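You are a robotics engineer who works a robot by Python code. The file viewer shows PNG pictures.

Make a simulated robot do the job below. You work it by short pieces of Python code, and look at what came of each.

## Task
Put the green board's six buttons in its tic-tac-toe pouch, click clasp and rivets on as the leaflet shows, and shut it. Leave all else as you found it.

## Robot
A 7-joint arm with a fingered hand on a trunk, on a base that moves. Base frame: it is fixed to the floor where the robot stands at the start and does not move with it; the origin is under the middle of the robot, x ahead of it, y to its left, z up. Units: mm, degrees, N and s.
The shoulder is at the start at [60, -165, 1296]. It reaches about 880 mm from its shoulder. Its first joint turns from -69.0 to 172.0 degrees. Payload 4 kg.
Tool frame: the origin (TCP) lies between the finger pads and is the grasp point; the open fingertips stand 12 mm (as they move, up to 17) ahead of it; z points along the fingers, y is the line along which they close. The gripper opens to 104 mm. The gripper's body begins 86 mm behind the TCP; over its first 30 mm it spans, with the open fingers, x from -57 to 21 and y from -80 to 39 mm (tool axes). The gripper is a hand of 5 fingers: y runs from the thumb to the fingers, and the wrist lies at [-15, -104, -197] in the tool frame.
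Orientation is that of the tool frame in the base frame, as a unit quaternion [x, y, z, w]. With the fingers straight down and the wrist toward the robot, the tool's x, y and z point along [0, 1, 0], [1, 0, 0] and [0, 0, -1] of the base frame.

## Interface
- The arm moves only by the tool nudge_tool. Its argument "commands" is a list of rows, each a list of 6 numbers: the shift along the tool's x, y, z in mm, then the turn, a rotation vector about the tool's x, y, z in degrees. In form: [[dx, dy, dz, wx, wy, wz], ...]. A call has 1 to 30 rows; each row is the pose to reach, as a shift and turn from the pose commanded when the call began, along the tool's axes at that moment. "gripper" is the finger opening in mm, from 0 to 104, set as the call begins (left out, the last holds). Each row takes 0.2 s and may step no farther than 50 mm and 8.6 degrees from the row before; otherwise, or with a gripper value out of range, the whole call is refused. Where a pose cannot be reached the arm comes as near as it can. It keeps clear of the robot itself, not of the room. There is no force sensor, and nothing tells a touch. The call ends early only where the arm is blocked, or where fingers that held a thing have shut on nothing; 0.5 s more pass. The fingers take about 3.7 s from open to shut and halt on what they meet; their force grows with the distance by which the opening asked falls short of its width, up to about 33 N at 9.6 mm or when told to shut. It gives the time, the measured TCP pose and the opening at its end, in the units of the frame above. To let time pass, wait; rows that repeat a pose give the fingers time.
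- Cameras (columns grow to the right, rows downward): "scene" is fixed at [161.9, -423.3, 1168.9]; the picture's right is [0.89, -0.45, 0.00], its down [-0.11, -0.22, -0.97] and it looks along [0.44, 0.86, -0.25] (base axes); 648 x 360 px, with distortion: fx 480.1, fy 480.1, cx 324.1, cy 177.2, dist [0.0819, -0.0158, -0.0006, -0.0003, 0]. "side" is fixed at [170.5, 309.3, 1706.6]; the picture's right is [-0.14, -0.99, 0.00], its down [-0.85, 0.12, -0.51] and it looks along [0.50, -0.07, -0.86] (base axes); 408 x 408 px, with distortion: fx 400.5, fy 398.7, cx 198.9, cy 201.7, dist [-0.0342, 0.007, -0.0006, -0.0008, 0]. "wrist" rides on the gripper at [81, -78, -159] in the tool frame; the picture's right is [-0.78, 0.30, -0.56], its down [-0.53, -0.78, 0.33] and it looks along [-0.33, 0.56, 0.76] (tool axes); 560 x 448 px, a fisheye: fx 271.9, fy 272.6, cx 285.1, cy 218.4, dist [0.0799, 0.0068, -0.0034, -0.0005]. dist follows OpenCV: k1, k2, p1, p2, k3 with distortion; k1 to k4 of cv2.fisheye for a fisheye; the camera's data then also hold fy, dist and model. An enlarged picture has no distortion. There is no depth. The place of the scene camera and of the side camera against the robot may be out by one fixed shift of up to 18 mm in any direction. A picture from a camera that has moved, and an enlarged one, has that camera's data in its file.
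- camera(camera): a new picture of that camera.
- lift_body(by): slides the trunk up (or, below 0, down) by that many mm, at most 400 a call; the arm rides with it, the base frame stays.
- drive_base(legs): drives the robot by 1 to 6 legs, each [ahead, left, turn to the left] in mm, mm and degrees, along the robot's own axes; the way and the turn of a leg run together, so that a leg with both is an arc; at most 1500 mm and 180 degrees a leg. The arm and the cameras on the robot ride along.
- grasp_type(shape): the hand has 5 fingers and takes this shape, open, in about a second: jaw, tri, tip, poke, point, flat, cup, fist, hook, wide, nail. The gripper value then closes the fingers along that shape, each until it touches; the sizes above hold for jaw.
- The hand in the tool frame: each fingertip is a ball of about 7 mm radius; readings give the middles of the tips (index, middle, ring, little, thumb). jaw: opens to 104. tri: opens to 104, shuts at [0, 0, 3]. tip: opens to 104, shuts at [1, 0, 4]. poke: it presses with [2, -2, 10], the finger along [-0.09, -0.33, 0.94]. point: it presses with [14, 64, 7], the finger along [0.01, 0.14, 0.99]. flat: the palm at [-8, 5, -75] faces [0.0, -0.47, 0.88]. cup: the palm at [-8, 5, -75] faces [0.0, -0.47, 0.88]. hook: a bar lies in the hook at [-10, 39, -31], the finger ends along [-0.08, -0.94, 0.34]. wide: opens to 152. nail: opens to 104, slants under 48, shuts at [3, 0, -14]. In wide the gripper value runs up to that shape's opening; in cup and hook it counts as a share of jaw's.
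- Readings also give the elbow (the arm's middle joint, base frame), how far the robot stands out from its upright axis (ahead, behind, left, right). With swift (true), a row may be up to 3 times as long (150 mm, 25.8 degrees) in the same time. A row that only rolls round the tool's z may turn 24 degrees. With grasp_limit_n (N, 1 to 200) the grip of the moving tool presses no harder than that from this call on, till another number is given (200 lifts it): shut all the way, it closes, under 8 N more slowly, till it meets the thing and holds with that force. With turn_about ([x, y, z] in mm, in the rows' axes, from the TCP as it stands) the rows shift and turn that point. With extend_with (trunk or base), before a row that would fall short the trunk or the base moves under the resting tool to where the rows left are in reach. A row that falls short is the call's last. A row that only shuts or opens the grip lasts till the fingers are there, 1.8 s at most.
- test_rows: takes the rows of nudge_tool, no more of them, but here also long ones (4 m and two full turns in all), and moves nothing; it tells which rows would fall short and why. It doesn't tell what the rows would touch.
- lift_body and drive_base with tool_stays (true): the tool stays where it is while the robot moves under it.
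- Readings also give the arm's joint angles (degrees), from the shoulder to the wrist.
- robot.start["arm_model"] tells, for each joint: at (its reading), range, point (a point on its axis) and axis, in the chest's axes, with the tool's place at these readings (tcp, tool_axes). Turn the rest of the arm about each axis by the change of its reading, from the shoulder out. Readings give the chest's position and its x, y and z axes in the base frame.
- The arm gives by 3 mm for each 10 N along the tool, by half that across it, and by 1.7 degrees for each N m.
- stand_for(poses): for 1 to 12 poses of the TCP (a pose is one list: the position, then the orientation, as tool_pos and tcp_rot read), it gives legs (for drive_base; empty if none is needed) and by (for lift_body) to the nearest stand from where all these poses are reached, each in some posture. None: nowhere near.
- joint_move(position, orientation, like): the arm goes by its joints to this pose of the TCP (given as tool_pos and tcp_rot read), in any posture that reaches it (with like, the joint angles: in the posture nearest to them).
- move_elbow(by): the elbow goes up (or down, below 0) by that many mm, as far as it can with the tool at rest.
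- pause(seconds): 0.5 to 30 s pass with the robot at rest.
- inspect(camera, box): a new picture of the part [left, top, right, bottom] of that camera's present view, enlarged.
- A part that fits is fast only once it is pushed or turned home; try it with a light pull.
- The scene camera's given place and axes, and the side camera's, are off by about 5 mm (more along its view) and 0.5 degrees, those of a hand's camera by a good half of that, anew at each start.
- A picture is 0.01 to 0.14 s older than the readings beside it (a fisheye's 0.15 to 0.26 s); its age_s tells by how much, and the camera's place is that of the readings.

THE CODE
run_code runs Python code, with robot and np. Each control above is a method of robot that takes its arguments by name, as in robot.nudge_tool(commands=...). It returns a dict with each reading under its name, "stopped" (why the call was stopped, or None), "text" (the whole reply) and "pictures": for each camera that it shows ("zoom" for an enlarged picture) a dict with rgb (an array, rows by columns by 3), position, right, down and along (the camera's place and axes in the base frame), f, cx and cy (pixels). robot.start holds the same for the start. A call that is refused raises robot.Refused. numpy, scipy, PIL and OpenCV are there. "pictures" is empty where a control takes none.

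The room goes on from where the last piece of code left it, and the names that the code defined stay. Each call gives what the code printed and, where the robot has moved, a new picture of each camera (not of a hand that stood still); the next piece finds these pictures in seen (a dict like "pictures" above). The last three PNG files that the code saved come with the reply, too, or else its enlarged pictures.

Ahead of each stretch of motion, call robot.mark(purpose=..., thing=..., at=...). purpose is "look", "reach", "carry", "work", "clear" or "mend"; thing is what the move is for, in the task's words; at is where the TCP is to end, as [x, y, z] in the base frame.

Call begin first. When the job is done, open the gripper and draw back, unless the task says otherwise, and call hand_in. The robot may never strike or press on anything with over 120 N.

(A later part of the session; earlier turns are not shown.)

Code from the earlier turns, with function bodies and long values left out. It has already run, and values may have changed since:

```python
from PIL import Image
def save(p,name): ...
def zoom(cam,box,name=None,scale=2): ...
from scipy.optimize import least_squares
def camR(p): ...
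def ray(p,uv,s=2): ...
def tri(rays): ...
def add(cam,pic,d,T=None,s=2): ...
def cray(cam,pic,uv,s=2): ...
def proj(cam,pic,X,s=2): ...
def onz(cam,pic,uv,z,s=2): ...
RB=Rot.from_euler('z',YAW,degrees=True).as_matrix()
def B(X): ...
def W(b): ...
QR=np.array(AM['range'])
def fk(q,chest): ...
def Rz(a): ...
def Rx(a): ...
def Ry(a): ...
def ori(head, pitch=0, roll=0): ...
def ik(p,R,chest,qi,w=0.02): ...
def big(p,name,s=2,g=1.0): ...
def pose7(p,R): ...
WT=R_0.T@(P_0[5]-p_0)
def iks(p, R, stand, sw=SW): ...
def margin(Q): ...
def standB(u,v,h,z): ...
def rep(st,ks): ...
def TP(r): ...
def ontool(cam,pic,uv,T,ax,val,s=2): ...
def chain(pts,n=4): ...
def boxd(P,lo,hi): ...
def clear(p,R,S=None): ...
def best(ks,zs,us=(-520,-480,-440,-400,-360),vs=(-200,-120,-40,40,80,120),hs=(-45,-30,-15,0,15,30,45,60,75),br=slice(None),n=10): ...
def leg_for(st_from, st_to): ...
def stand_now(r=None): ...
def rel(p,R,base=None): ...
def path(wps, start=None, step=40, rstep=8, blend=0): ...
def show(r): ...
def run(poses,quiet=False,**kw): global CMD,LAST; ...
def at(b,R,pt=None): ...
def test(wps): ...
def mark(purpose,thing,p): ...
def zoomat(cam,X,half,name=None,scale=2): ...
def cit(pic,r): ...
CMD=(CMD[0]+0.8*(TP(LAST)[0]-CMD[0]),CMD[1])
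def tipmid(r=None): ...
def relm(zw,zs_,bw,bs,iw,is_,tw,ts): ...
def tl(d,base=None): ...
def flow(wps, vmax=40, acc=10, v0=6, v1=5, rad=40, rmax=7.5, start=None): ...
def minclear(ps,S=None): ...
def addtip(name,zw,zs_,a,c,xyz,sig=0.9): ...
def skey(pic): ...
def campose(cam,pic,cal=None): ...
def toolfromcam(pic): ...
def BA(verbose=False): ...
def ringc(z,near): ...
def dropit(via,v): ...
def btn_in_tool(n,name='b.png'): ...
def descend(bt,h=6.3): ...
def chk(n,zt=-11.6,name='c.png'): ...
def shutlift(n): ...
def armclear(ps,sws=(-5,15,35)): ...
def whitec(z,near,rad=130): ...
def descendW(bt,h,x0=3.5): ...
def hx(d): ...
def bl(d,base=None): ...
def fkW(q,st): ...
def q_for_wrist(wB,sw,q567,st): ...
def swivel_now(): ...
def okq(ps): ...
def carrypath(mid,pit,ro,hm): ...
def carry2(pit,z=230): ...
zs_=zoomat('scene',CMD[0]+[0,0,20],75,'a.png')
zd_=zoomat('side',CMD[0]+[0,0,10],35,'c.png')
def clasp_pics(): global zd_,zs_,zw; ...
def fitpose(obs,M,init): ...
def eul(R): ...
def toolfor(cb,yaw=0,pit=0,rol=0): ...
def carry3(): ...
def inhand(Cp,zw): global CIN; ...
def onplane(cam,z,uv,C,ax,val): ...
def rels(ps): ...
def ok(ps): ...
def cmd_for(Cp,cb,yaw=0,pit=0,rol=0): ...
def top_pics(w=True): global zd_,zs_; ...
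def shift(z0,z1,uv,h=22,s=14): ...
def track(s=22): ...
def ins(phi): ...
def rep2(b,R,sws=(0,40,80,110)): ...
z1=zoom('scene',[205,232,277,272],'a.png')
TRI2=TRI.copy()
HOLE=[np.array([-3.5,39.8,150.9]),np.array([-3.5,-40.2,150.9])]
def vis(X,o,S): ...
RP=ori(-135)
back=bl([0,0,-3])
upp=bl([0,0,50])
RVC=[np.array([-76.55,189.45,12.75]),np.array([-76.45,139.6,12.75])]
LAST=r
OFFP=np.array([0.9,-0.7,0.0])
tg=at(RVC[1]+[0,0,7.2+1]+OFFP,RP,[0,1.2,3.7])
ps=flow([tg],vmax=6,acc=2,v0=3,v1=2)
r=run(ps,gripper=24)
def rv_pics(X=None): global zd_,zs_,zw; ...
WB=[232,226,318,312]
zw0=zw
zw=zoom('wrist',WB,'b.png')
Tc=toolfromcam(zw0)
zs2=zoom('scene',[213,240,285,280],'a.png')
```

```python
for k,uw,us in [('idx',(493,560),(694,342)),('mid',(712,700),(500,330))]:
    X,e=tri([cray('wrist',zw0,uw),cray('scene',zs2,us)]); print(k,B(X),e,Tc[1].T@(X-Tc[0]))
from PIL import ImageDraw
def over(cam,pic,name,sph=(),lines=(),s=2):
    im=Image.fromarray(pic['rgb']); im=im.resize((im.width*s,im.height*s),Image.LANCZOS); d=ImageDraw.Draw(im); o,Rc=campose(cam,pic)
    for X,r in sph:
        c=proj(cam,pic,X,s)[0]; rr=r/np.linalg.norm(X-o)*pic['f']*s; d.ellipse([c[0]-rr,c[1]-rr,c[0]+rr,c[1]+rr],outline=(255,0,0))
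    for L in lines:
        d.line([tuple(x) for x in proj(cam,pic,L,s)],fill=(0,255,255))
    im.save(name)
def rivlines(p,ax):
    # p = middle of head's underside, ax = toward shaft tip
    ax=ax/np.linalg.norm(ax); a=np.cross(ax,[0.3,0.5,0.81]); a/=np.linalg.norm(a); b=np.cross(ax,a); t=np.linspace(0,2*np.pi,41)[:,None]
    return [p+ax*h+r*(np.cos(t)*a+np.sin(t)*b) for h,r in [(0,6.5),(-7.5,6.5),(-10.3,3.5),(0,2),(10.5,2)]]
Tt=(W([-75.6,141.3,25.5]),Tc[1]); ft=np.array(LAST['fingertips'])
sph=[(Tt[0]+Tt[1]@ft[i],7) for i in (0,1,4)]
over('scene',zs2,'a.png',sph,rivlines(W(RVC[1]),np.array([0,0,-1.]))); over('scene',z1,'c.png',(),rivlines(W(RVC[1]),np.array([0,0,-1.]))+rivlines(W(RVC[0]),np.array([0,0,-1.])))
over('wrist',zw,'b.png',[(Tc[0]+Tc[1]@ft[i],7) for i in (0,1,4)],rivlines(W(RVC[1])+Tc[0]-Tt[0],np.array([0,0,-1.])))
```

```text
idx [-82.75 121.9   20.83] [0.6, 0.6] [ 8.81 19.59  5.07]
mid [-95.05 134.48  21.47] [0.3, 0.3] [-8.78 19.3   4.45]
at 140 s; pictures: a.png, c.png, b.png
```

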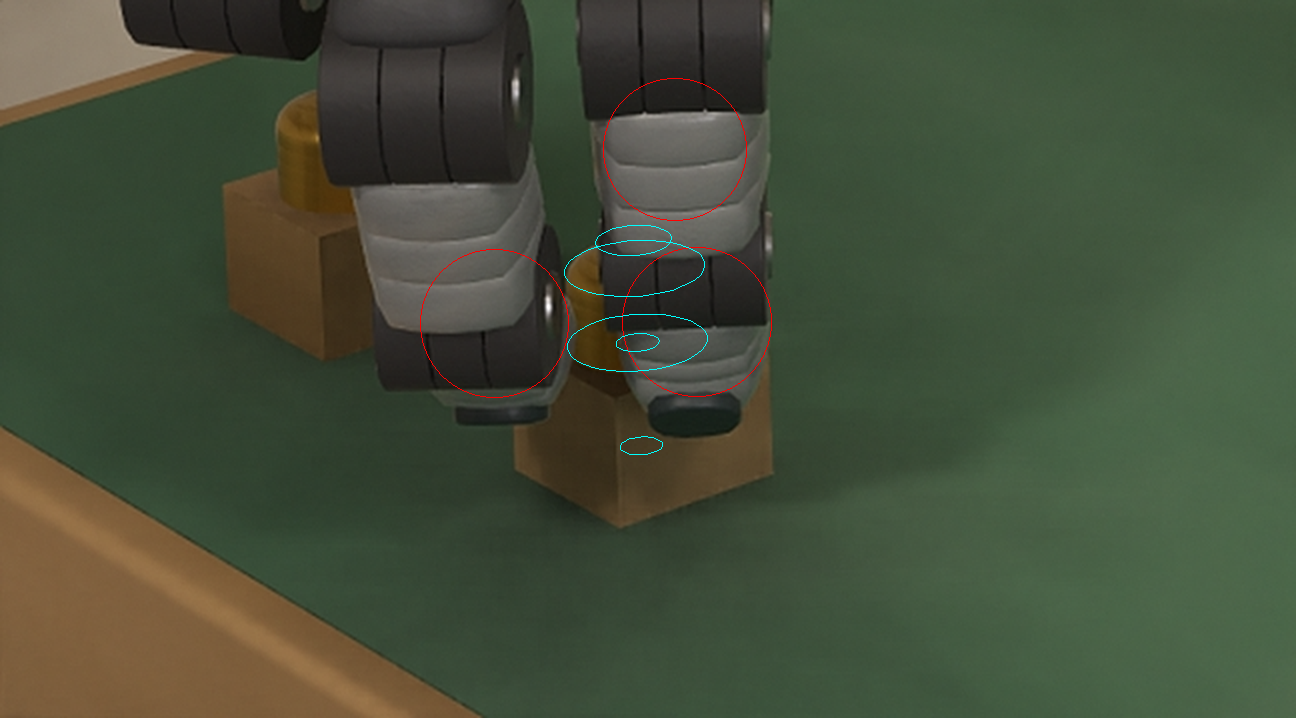

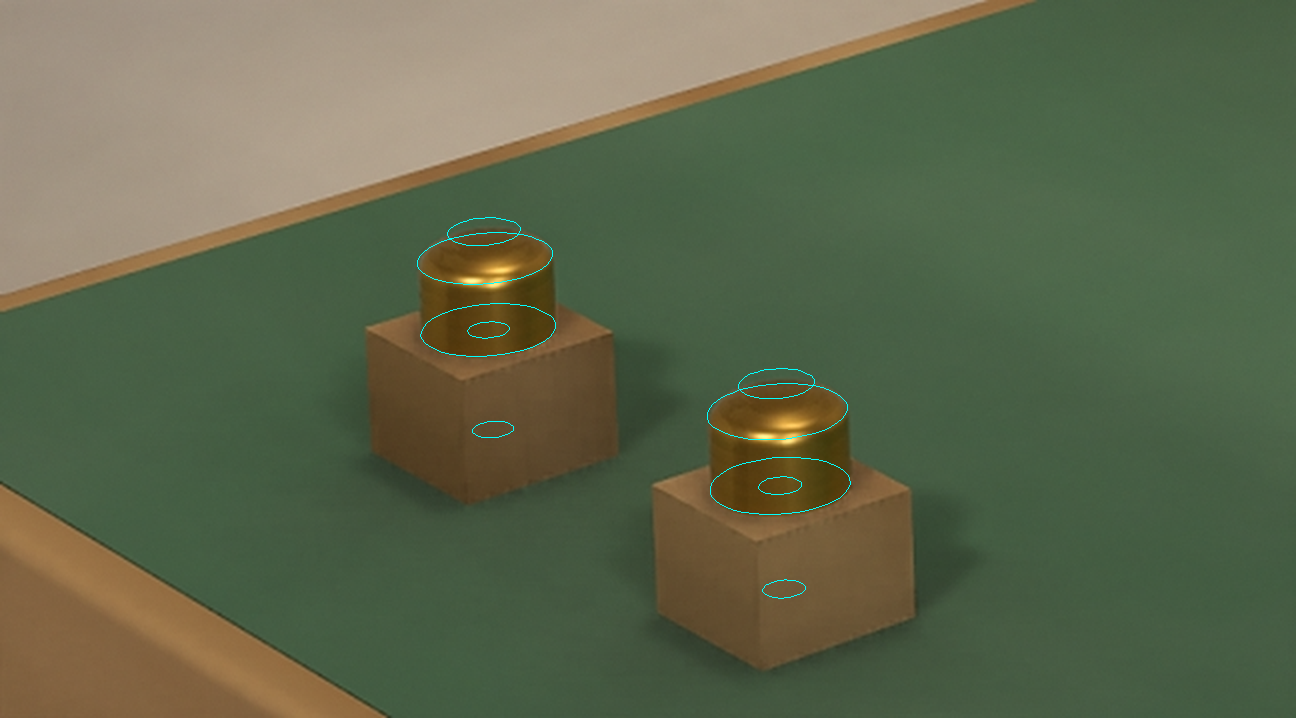

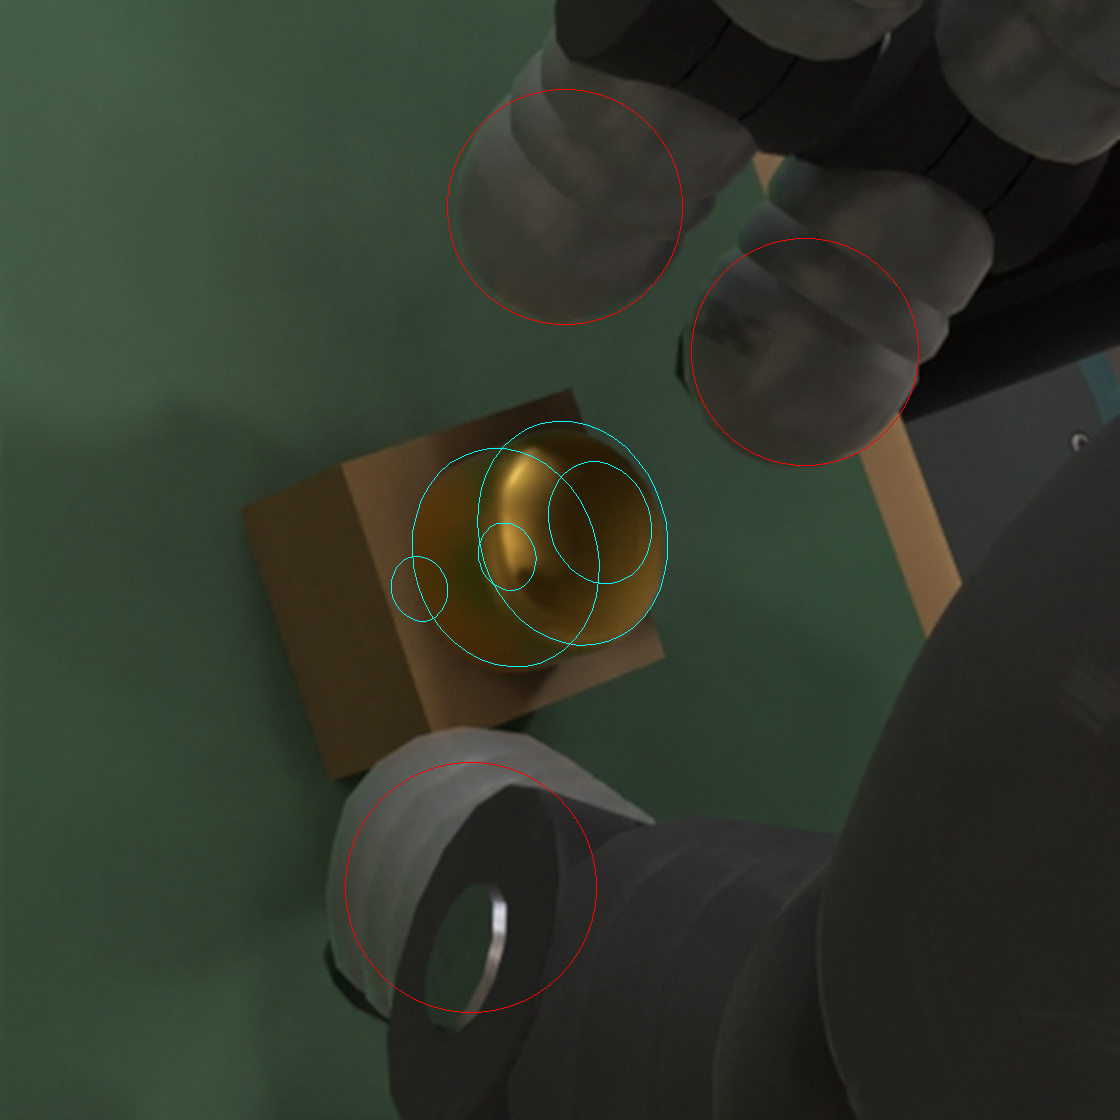

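```python
def rivlines(p,ax):
    ax=ax/np.linalg.norm(ax); a=np.cross(ax,[0.3,0.5,0.81]); a/=np.linalg.norm(a); b=np.cross(ax,a); t=np.linspace(0,2*np.pi,41)[:,None]
    return [p+ax*h+r*(np.cos(t)*a+np.sin(t)*b) for h,r in [(0,6.5),(-6.6,6.5),(-9.1,3.5),(0,2),(10.5,2)]]
RP=ori(-112); piv=CMD[0]+CMD[1]@[0.6,1.5,0]
tg=(piv-RP@[0.2,1.5,0]+[0,0,-1.8],RP)
r=run(flow([tg],vmax=20,acc=8,v0=10,v1=5)); print(r['fingertips'])
def pick_pics(i):
    global zw,zs2,Tc
    zw=zoom('wrist',WB); zs2=zoomat('scene',W(RVC[i]+[0,0,5]),36); Tc=toolfromcam(zw); ft=np.array(LAST['fingertips']); print('tool cam',B(Tc[0]),'CMD',B(CMD[0]),'rivet in tool',Tc[1].T@(W(RVC[i])-Tc[0]))
    sph=[(Tc[0]+Tc[1]@ft[j],rr) for j,rr in ((0,6.8),(1,7),(4,8.3))]; L=rivlines(W(RVC[i]),np.array([0,0,-1.]))
    over('scene',zs2,'a.png',sph,L); over('wrist',zw,'b.png',sph,L)
pick_pics(1)
```

```text
t 141.1 stopped None tcpB [-76.09 141.66  22.12] err [-1.13  1.93 -0.73] roterrB [0.08 0.22 0.01] grip 25.0
  q [62.4, 18.1, -114.6, 75.3, -98.1, 88.2, 18.6] elbowB [-66.  -8. 418.] chest z 1404.7
  idx [ 9.4 18.5  3.1] thumb [  0.5 -20.4   2.7] B: [-74.31 120.99  18.98] [-68.   160.39  19.41]
[[9.4, 18.5, 3.1], [-9.1, 19.1, 3.3], [-24.9, -6.9, -55.5], [-35.1, -8.6, -60.8], [0.5, -20.4, 2.7]]
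tool cam [-77.54 140.21  21.69] CMD [-74.96 139.73  22.85] rivet in tool [1.27 0.16 8.93]
at 141 s; pictures: scene, wrist, side, a.png, b.png
```

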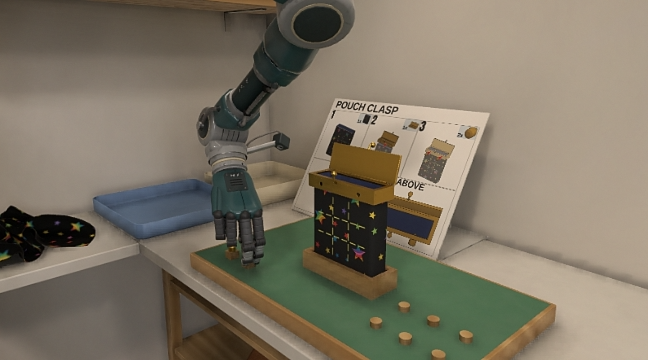

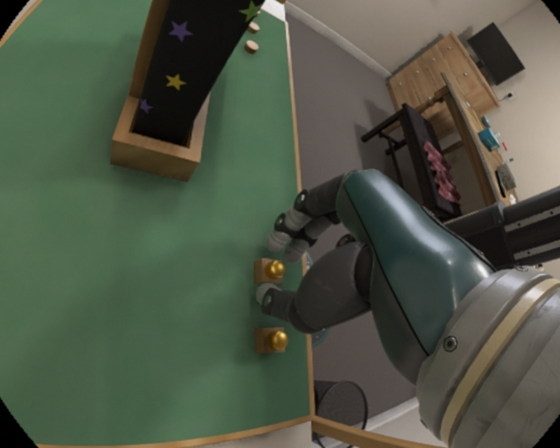

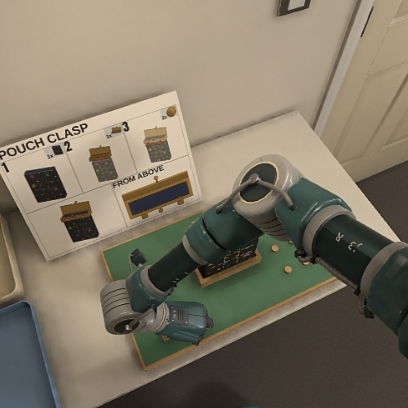

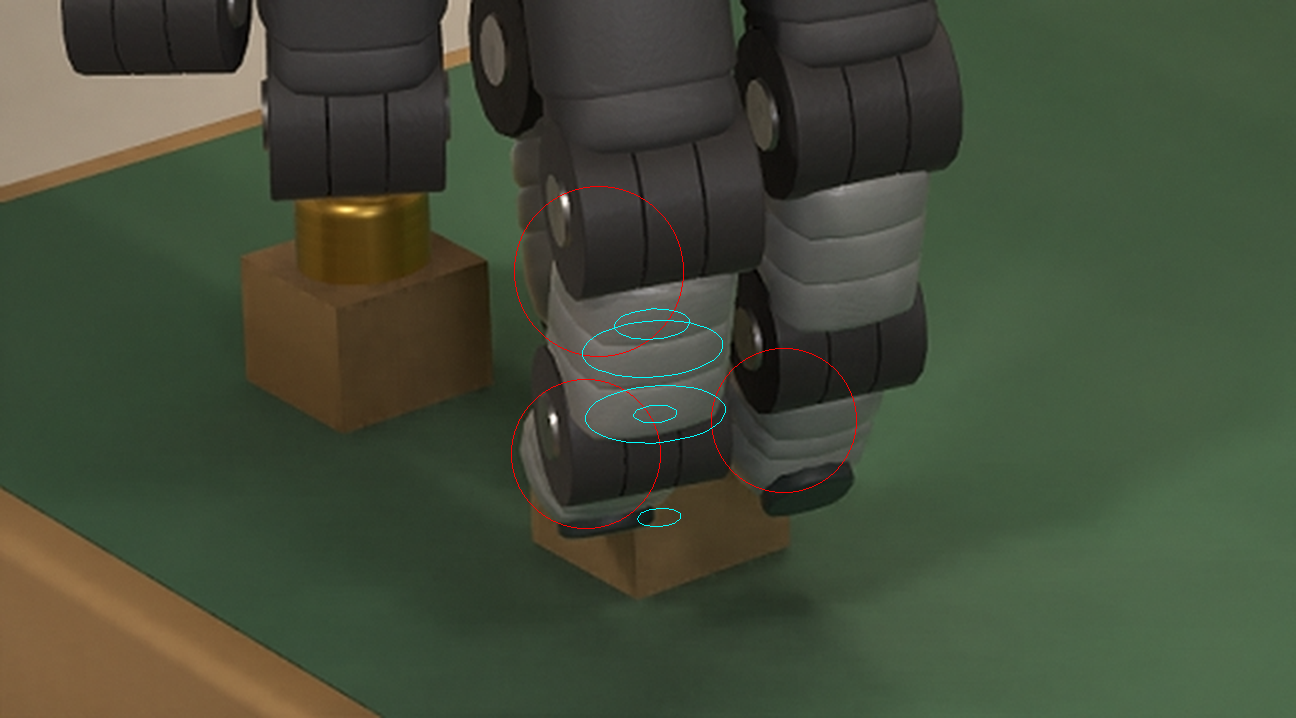

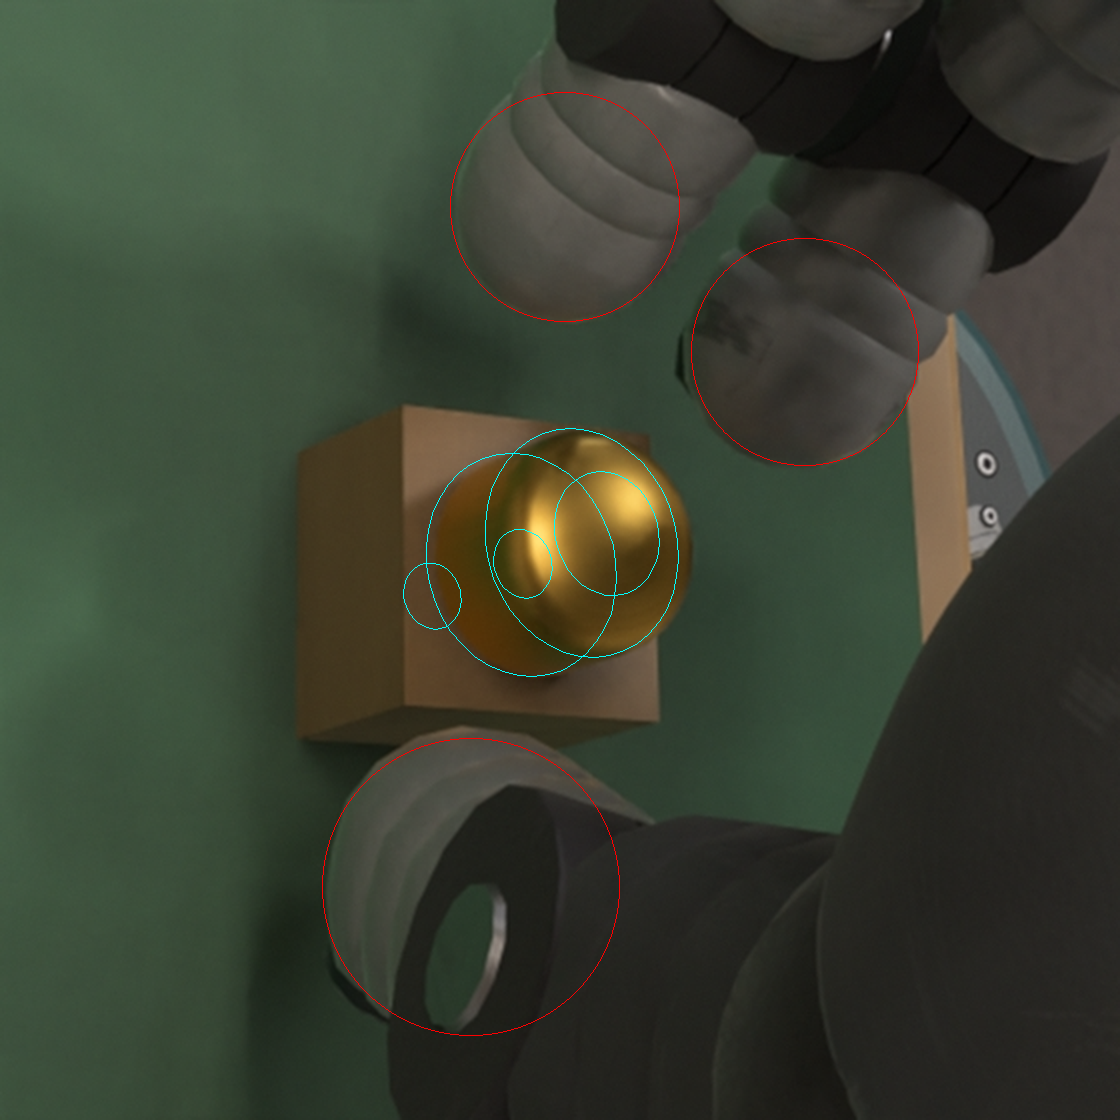

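```python
r=run([tl([0.1,-0.7,0])],gripper=0,grasp_limit_n=7.5); print(r['fingertips']); GRIP1=CMD
pick_pics(1)
```

```text
t 143.1 stopped None tcpB [-77.75 141.32  23.32] err [-3.15  0.98  0.47] roterrB [0.01 0.36 0.01] grip 2.6
  q [62.3, 18.0, -114.5, 75.1, -97.9, 88.3, 18.5] elbowB [-70.  -9. 416.] chest z 1406.1
  idx [ 8.7 10.1  4.1] thumb [ -0.5 -10.1   2.9] B: [-73.49 128.7   19.19] [-74.45 150.87  20.4 ]
[[8.7, 10.1, 4.1], [-9.4, 9.8, 5.2], [-24.3, -6.7, -61.5], [-36.1, -6.2, -65.4], [-0.5, -10.1, 2.9]]
tool cam [-77.5  141.91  24.12] CMD [-74.61 140.34  22.85] rivet in tool [ 1.91  1.72 11.36]
at 143 s; pictures: scene, wrist, side, a.png, b.png
```

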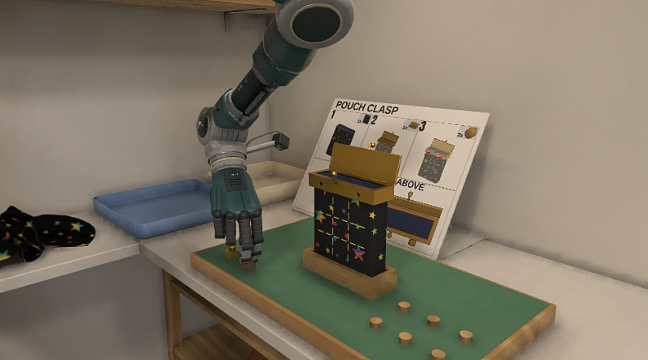

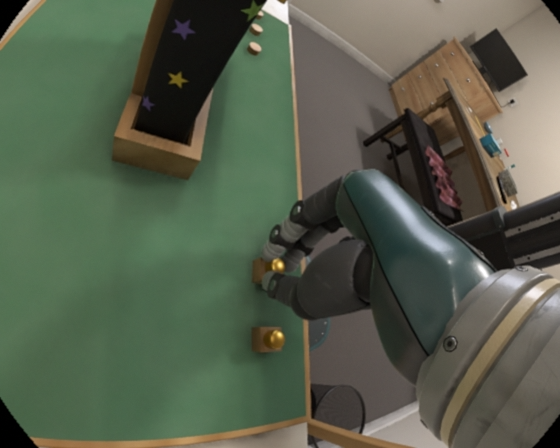

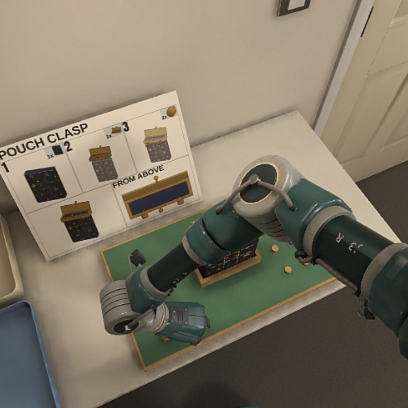

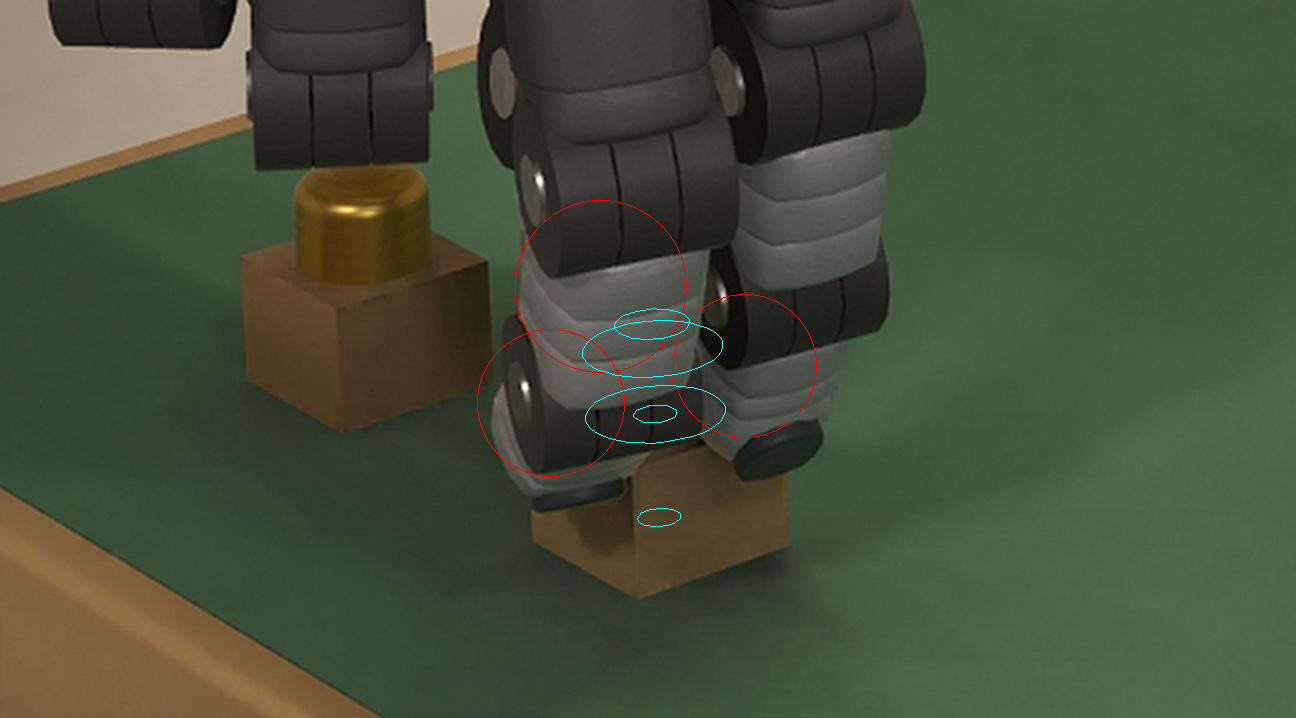

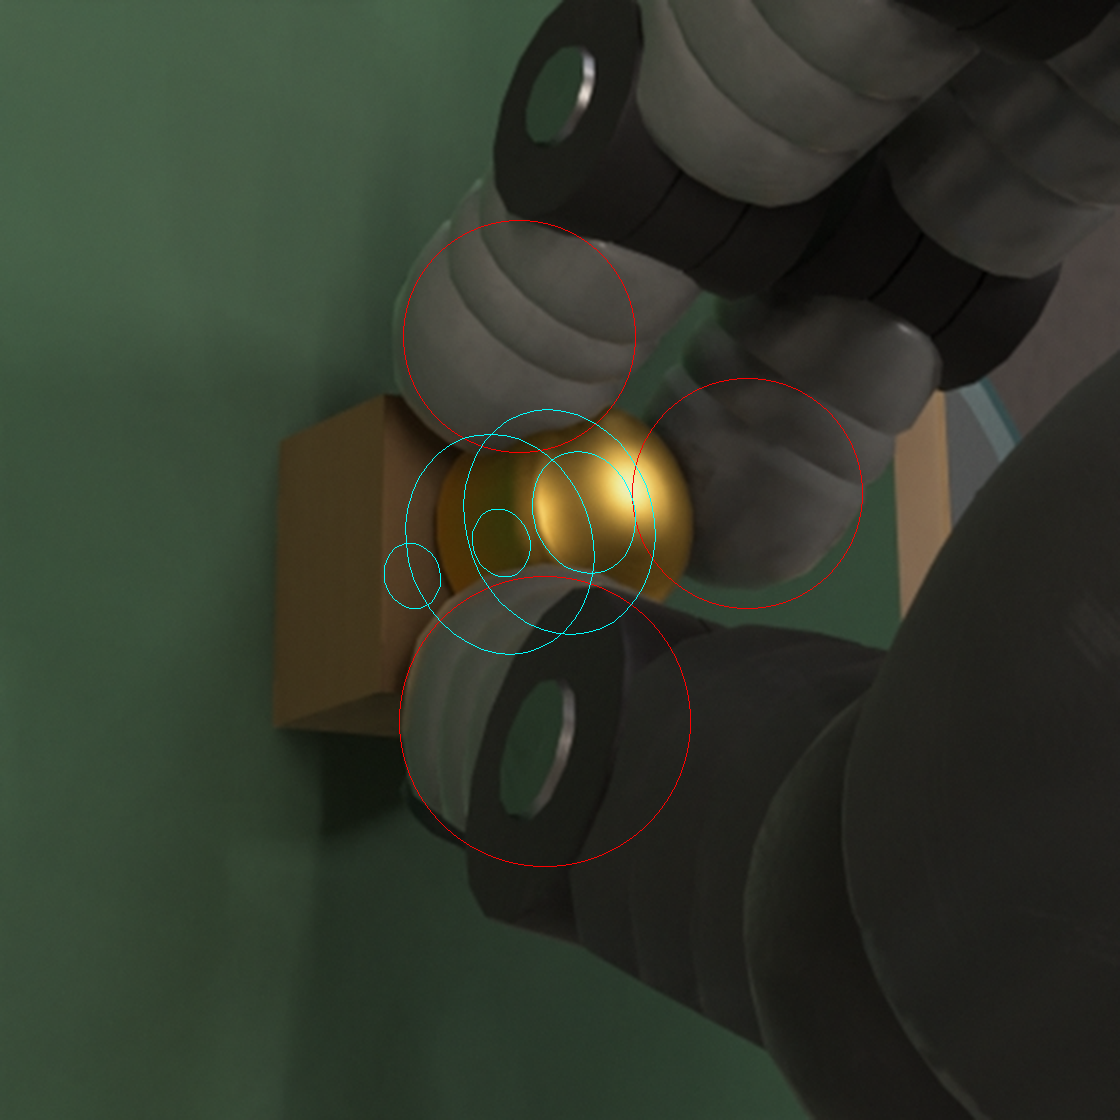

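```python
mark('carry','first rivet',W(HOLE[0]+[-24,0,0]))
r=run(path([bl([0,0,3]),bl([0,0,8]),bl([0,0,15]),bl([0,0,24]),bl([0,0,34]),bl([0,0,42])])); print(r['fingertips'])
def hand_pics(side=False):
    global zw,zs2,zd2,Tc
    zw=zoom('wrist',WB,'b.png'); Tc=toolfromcam(zw); X=Tc[0]+Tc[1]@[0,1,12]; zs2=zoomat('scene',X,36,'a.png')
    if side: zd2=zoomat('side',X,24,'c.png')
    print('tool cam',B(Tc[0]),'CMD',B(CMD[0]))
hand_pics()
```

```text
t 144.7 stopped None tcpB [-75.91 140.15  67.52] err [-1.31 -0.2   2.67] roterrB [0.04 0.11 0.01] grip 2.3
  q [67.3, 20.8, -114.6, 83.1, -95.4, 90.8, 21.7] elbowB [-55. -23. 445.] chest z 1406.5
  idx [9.5 9.5 4.6] thumb [ -0.5 -10.1   2.9] B: [-70.67 127.78  62.9 ] [-72.6  149.7   64.62]
[[9.5, 9.5, 4.6], [-8.8, 7.6, 3.4], [-24.8, -5.3, -65.6], [-36.9, -4.8, -69.2], [-0.5, -10.1, 2.9]]
tool cam [-74.87 140.29  66.26] CMD [-74.61 140.34  64.85]
at 145 s; pictures: scene, wrist, side, b.png, a.png
```

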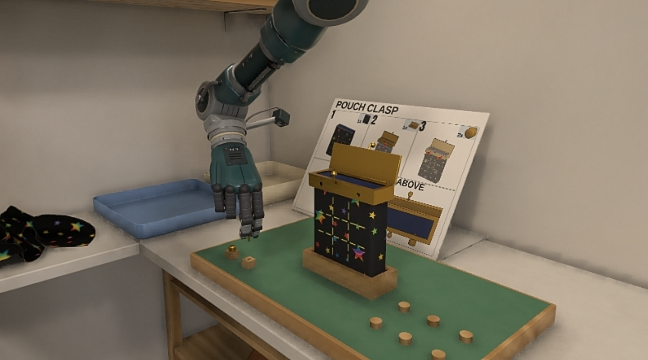

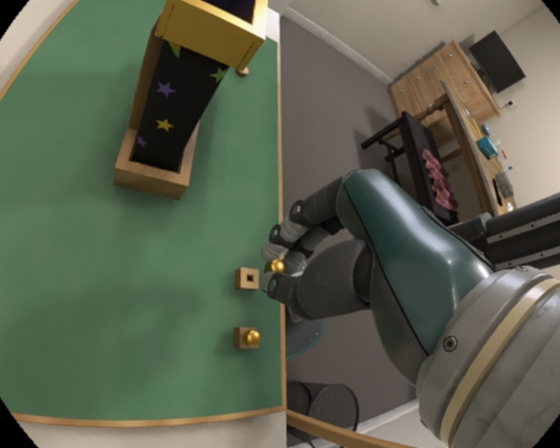

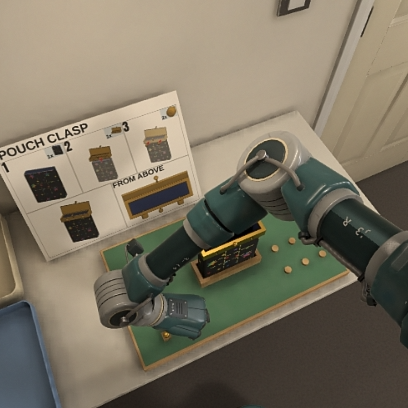

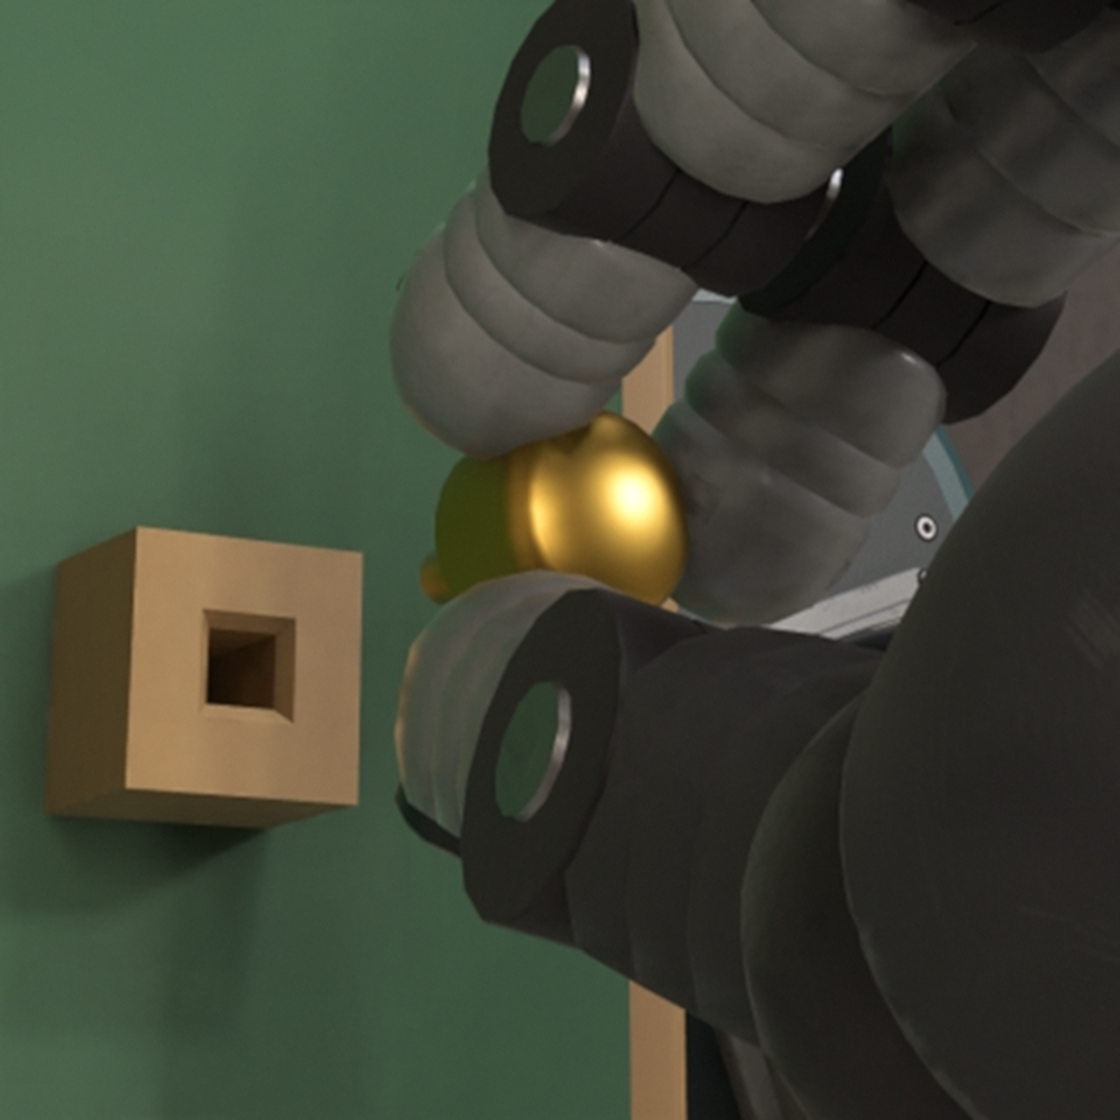

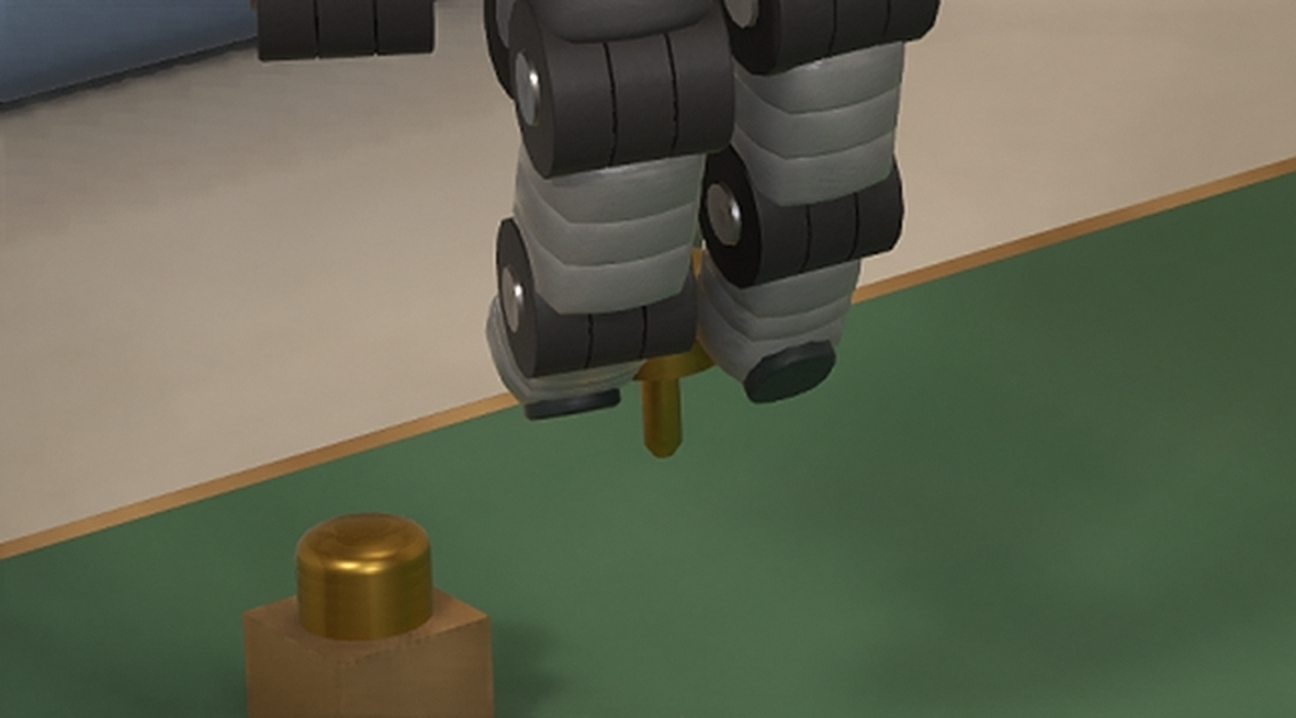

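```python
HP=[6.3,8.2,9.1]; SL=10.3; SR=1.78
def polysd(P,poly):
    # signed distance (convex outline, mirrored about the axis)
    poly=np.array(poly,float); a=poly[:-1]; e=poly[1:]-a; w=P[:,None,:]-a; t=np.clip((w*e).sum(-1)/(e*e).sum(-1),0,1); d=np.linalg.norm(w-t[...,None]*e,axis=-1).min(1)
    inside=((e[:,0]*w[...,1]-e[:,1]*w[...,0])>=0).all(1); return np.where(inside,-d,d)
def raysd(o,d,p,ax,part,hp=None):
    hp=hp if hp is not None else HP
    s=(p-o)@d+np.linspace(-18,18,361); X=o+s[:,None]*d-p; h=X@ax; r=np.linalg.norm(X-h[:,None]*ax,axis=1)
    if part=='h': return polysd(np.c_[r,-h],[(0,0),(6.5,0),(6.5,hp[0]),(5.5,hp[1]),(3,hp[2]),(0,hp[2])]).min()
    return polysd(np.c_[r,h],[(0,-1),(SR,-1),(SR,SL-1.5),(0.9,SL),(0,SL)]).min()
pts=[('scene',zs2,uv) for uv in [(297,575),(298,600),(432,565),(433,600),(365,513),(330,520),(400,517),(305,538),(424,536),(365,639)]]
rs=[cray(*x) for x in pts]
s=least_squares(lambda x:[raysd(o,d,W(RVC[0]+[x[3],-x[3],x[4]]),np.array([0,0,-1.]),'h',x[:3]) for o,d in rs]+list(0.05*(x[:3]-HP)),HP+[0,0]); print(s.x,s.fun); HP=list(s.x[:3])
def fitriv(obs,T,x0=(0,1,10,0,0),free=True,w=0.02):
    # obs: (cam,pic,part,[uv]) ; result in tool frame T ; free = scene/side may be shifted against the wrist camera a little
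    rs=[(c,)+cray(c,z,uv)+(part,) for c,z,part,uvs in obs for uv in uvs]; x0=np.array(x0,float)
    def f(x):
        p=T[0]+T[1]@x[:3]; ax=T[1]@np.r_[np.tan(np.radians(x[3:5])),1]; ax/=np.linalg.norm(ax)
        return [raysd(o,d,p+(0 if c=='wrist' else x[5:8]),ax,part) for c,o,d,part in rs]+list(x[5:8]*(0.12 if free else 5))+list(w*(x[:5]-x0))
    s=least_squares(f,np.r_[x0,0,0,0],diff_step=None,x_scale=1.0); print('rivet in tool',s.x[:5],'shift B',RB.T@s.x[5:],'res',s.fun[:len(rs)].round(2))
    p=T[0]+T[1]@s.x[:3]+s.x[5:]; ax=T[1]@np.r_[np.tan(np.radians(s.x[3:5])),1]; ax/=np.linalg.norm(ax); print('underside B',B(p),'tip B',B(p+SL*ax),'axis B',(RB.T@ax).round(3))
    return s.x,p,ax
xr,pr,ar=fitriv([('scene',zs2,'s',[(642,390),(680,388),(643,438),(682,436),(662,458)]),('scene',zs2,'h',[(640,380),(685,375),(708,365)]),
 ('wrist',zw,'h',[(434,535),(444,484),(466,456),(600,411),(650,436),(678,480),(688,535),(678,582)]),('wrist',zw,'s',[(419,577),(426,598),(428,557)])],Tc)
zwA=zw
```

```text
[6.14 8.22 8.98 0.07 0.18] [-0.02 -0.    0.02 -0.03  0.05 -0.03 -0.04 -0.   -0.   -0.01 -0.01  0.   -0.01]
rivet in tool [ 1.06  1.66  9.48  2.4  -3.64] shift B [-1.12 -0.23 -1.75] res [-0.13  0.06  0.08 -0.03  0.25 -0.07 -0.08 -0.15  0.16  0.08 -0.04  0.16  0.15 -0.01 -0.01  0.22  0.08  0.15 -0.07]
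underside B [-75.64 138.1   55.04] tip B [-74.99 138.53  44.77] axis B [ 0.06  0.04 -1.  ]
at 145 s; pictures: none, as the robot has not moved
```

```python
def oriT(h,a): return RB@Ry(-a)@RB.T@ori(h)
print(np.abs(oriT(-285,90)-ins(75)).max())
def sstep(t,a,b): x=np.clip((t-a)/(b-a),0,1); return x*x*(3-2*x)
def carry_r(pA,pB,hA,hB,ta,tb,bul=(0,0,0),n=16):
    out=[]
    for t in np.linspace(0,1,n+1)[1:]:
        R=oriT(hA+(hB-hA)*t,90*sstep(t,ta,tb)); p=pA+(pB-pA)*np.array([sstep(t,0.5,1.),sstep(t,0.1,0.9),sstep(t,-0.35,0.5)*1.0])+np.array(bul)*np.sin(np.pi*t)
        out.append((W(p),R))
    return out
pA=B(CMD[0]); pB=HOLE[0]+[-40,0,0]
for ta,tb in [(0,1),(0.3,1),(0.5,1),(0,0.6)]:
    wp=carry_r(pA,pB,-112,-290,ta,tb,(0,0,0))
    print(ta,tb,len(flow(wp)),{k:v for k,v in minclear(wp,TRI2).items() if v<60})
    for sw in (60,85,110):
        print('  ',sw,' '.join('%d/%d'%tuple(iks(p,R,stand_now(),np.radians([sw]))[0][0][0][4:6]) for p,R in wp))
print(swivel_now())
```

```text
3.885780586188048e-16
0 1 31 {'pouch': 31.6, 'clasp': 27.5, 'ball': 26.4}
   60 -120/119 -116/117 -114/113 -114/109 -118/104 -124/97 -134/90 -146/80 -160/68 -173/52 173/35 157/16 64/5 15/18 13/31 16/42
   85 -100/102 -97/100 -96/95 -98/90 -103/84 -112/78 -125/72 -141/67 -161/60 176/52 154/41 127/31 91/27 63/32 51/42 47/52
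   110 -82/85 -79/82 -79/77 -82/71 -89/64 -102/58 -120/53 -142/52 -167/54 168/55 145/53 122/50 101/49 83/53 73/60 69/69
0.3 1 32 {'pouch': 31.6, 'clasp': 27.5, 'ball': 26.4}
   60 -119/119 -113/118 -108/116 -103/113 -100/110 -99/105 -103/99 -111/90 -123/80 -138/67 -155/49 -169/28 166/6 17/14 14/30 16/42
   85 -99/103 -94/101 -89/98 -85/95 -82/92 -83/86 -88/79 -99/70 -116/61 -139/52 -167/42 158/31 112/24 69/29 52/41 47/52
   110 -81/85 -76/83 -71/81 -67/78 -64/74 -65/68 -72/59 -86/49 -112/40 -148/38 174/40 141/42 111/44 88/50 74/59 69/69
0.5 1 33 {'pouch': 31.6, 'clasp': 27.5, 'lid': 58.8, 'ball': 26.4}
   60 -119/119 -113/118 -108/116 -103/113 -100/110 -97/106 -95/102 -94/98 -98/92 -107/82 -123/68 -142/47 -159/21 20/5 14/28 16/42
   85 -99/103 -94/101 -89/98 -85/95 -82/92 -80/88 -79/84 -78/79 -83/72 -96/61 -120/49 -155/35 152/23 83/24 54/40 47/52
   110 -81/85 -76/83 -71/81 -67/78 -64/74 -62/70 -61/66 -60/61 -65/52 -83/40 -124/29 178/31 131/37 96/46 76/58 69/69
0 0.6 33 {'pouch': 31.6, 'clasp': 27.5, 'ball': 26.4}
   60 -121/119 -120/116 -124/111 -134/106 -149/100 -168/93 171/85 151/75 135/62 125/45 112/27 82/15 32/15 14/23 13/33 16/42
   85 -101/102 -101/98 -107/93 -119/89 -136/87 -157/87 179/87 158/85 140/78 126/63 113/48 95/36 74/33 58/36 50/43 47/52
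   110 -83/84 -85/80 -92/74 -107/69 -127/70 -150/76 -171/85 168/92 149/91 133/80 119/68 104/58 90/54 79/55 72/61 69/69
101.0
at 145 s; pictures: none, as the robot has not moved
```

```python
st=stand_now(); print(QR.T)
qa=iks(*CMD,st,np.radians([101.]))[0][0][0]
for phi,sw,br in [(75,70,0),(165,100,1)]:
    pre=(W(HOLE[0]+[-60,0,0]),ins(phi)); qb=iks(*pre,st,np.radians([sw]))[0][br][0]; print(qa,qb)
    wp=[]
    for t in np.linspace(0,1,11)[1:]:
        p,R,P=fkW(qa+(qb-qa)*t,st); wp.append((p,R)); print(round(t,1),B(p).round(0),'z',(RB.T@R[:,2]).round(2),'y',(RB.T@R[:,1]).round(2),'wrist',B(p+R@WT).round(0),'cam',B(p+R@[81,-78,-159]).round(0))
    ps=flow(wp); print(len(ps),{k:v for k,v in minclear(ps,TRI2).items() if v<70},ok(ps[:30]))
```

```text
[[ -66.  -23. -147.    2. -164. -115. -172.]
 [ 170.  147.  147.  144.  164.  115.  172.]]
[  66.84   20.64 -114.23   82.32  -95.76   90.86   21.22] [-35.92  29.17 -15.45 100.38  25.57  41.62 -86.65]
0.1 [-198.  194.   56.] z [-0.4   0.24 -0.88] y [-0.44 -0.9  -0.05] wrist [-85. 246. 242.] cam [-35. 196. 163.]
0.2 [-291.  250.   90.] z [-0.64  0.5  -0.58] y [-0.56 -0.82 -0.09] wrist [-114.  242.  227.] cam [-103.  213.  125.]
0.3 [-338.  301.  148.] z [-0.65  0.73 -0.21] y [-0.73 -0.68 -0.09] wrist [-136.  231.  213.] cam [-160.  231.  109.]
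0.4 [-337.  338.  207.] z [-0.46  0.88  0.12] y [-0.89 -0.46 -0.02] wrist [-153.  211.  199.] cam [-199.  244.  108.]
0.5 [-298.  353.  251.] z [-0.13  0.93  0.35] y [-0.98 -0.18  0.12] wrist [-168.  184.  184.] cam [-215.  245.  111.]
0.6 [-236.  341.  269.] z [0.24 0.87 0.43] y [-0.95  0.13  0.27] wrist [-181.  148.  169.] cam [-214.  230.  110.]
0.7 [-168.  299.  259.] z [0.58 0.72 0.39] y [-0.81  0.44  0.39] wrist [-197.  104.  154.] cam [-207.  195.   99.]
0.8 [-112.  231.  229.] z [0.82 0.5  0.27] y [-0.56  0.7   0.44] wrist [-215.   53.  142.] cam [-201.  140.   82.]
0.9 [-76. 142. 189.] z [0.96 0.25 0.13] y [-0.28  0.88  0.39] wrist [-236.   -4.  136.] cam [-205.   68.   64.]
1.0 [-63.  39. 151.] z [ 1. -0.  0.] y [0.   0.97 0.26] wrist [-260.  -65.  138.] cam [-222.  -15.   53.]
36 {'pouch': 51.3, 'rv1': 35.0, 'rv2': 28.3, 'clasp': 47.3, 'ball': 42.3} True
[  66.84   20.64 -114.23   82.32  -95.76   90.86   21.22] [  45.66   52.14 -120.37  124.34  -28.23  -88.4   -39.28]
0.1 [-132.  181.   39.] z [-0.16  0.3  -0.94] y [-0.44 -0.87 -0.2 ] wrist [-68. 219. 249.] cam [ -1. 170. 182.]
0.2 [-178.  227.   37.] z [-0.22  0.58 -0.79] y [-0.56 -0.73 -0.38] wrist [-87. 195. 239.] cam [-35. 163. 152.]
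0.3 [-203.  268.   54.] z [-0.17  0.79 -0.59] y [-0.69 -0.52 -0.51] wrist [-108.  171.  231.] cam [-65. 157. 135.]
0.4 [-203.  299.   78.] z [-0.    0.92 -0.39] y [-0.78 -0.25 -0.58] wrist [-130.  148.  227.] cam [-90. 148. 128.]
0.5 [-181.  311.  103.] z [ 0.23  0.95 -0.23] y [-0.79  0.04 -0.62] wrist [-152.  125.  225.] cam [-109.  131.  127.]
0.6 [-146.  299.  121.] z [ 0.48  0.87 -0.13] y [-0.7   0.29 -0.65] wrist [-174.  104.  225.] cam [-124.  106.  131.]
0.7 [-107.  262.  130.] z [ 0.71  0.7  -0.08] y [-0.54  0.47 -0.7 ] wrist [-197.   83.  229.] cam [-140.   71.  139.]
0.8 [-76. 202. 134.] z [ 0.88  0.48 -0.05] y [-0.34  0.53 -0.78] wrist [-219.   63.  235.] cam [-161.   28.  153.]
0.9 [-60. 125. 139.] z [ 0.97  0.23 -0.03] y [-0.14  0.46 -0.88] wrist [-240.   44.  244.] cam [-188.  -17.  174.]
1.0 [-63.  40. 151.] z [ 1. -0.  0.] y [ 0.    0.26 -0.97] wrist [-260.   27.  256.] cam [-222.  -59.  205.]
would fall short: row 24, 25, 26, 27, 28 (row 24: the arm would meet the robot's body; short by 10.0 mm and 2.0 degrees; another posture of the arm reaches the last pose; with extend_with the robot looks for a place from which the rows are in reach)
fingertips at the last pose, as now bent (base frame): [[428.0, 212.0, 968.0], [422.0, 229.0, 974.0], [353.0, 221.0, 990.0], [345.0, 231.0, 993.0], [425.0, 216.0, 989.0]]
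28 {'pouch': 50.4, 'rv1': 23.3, 'rv2': 19.6, 'clasp': 46.0, 'ball': 43.9} False
at 145 s; pictures: scene, wrist, side
```

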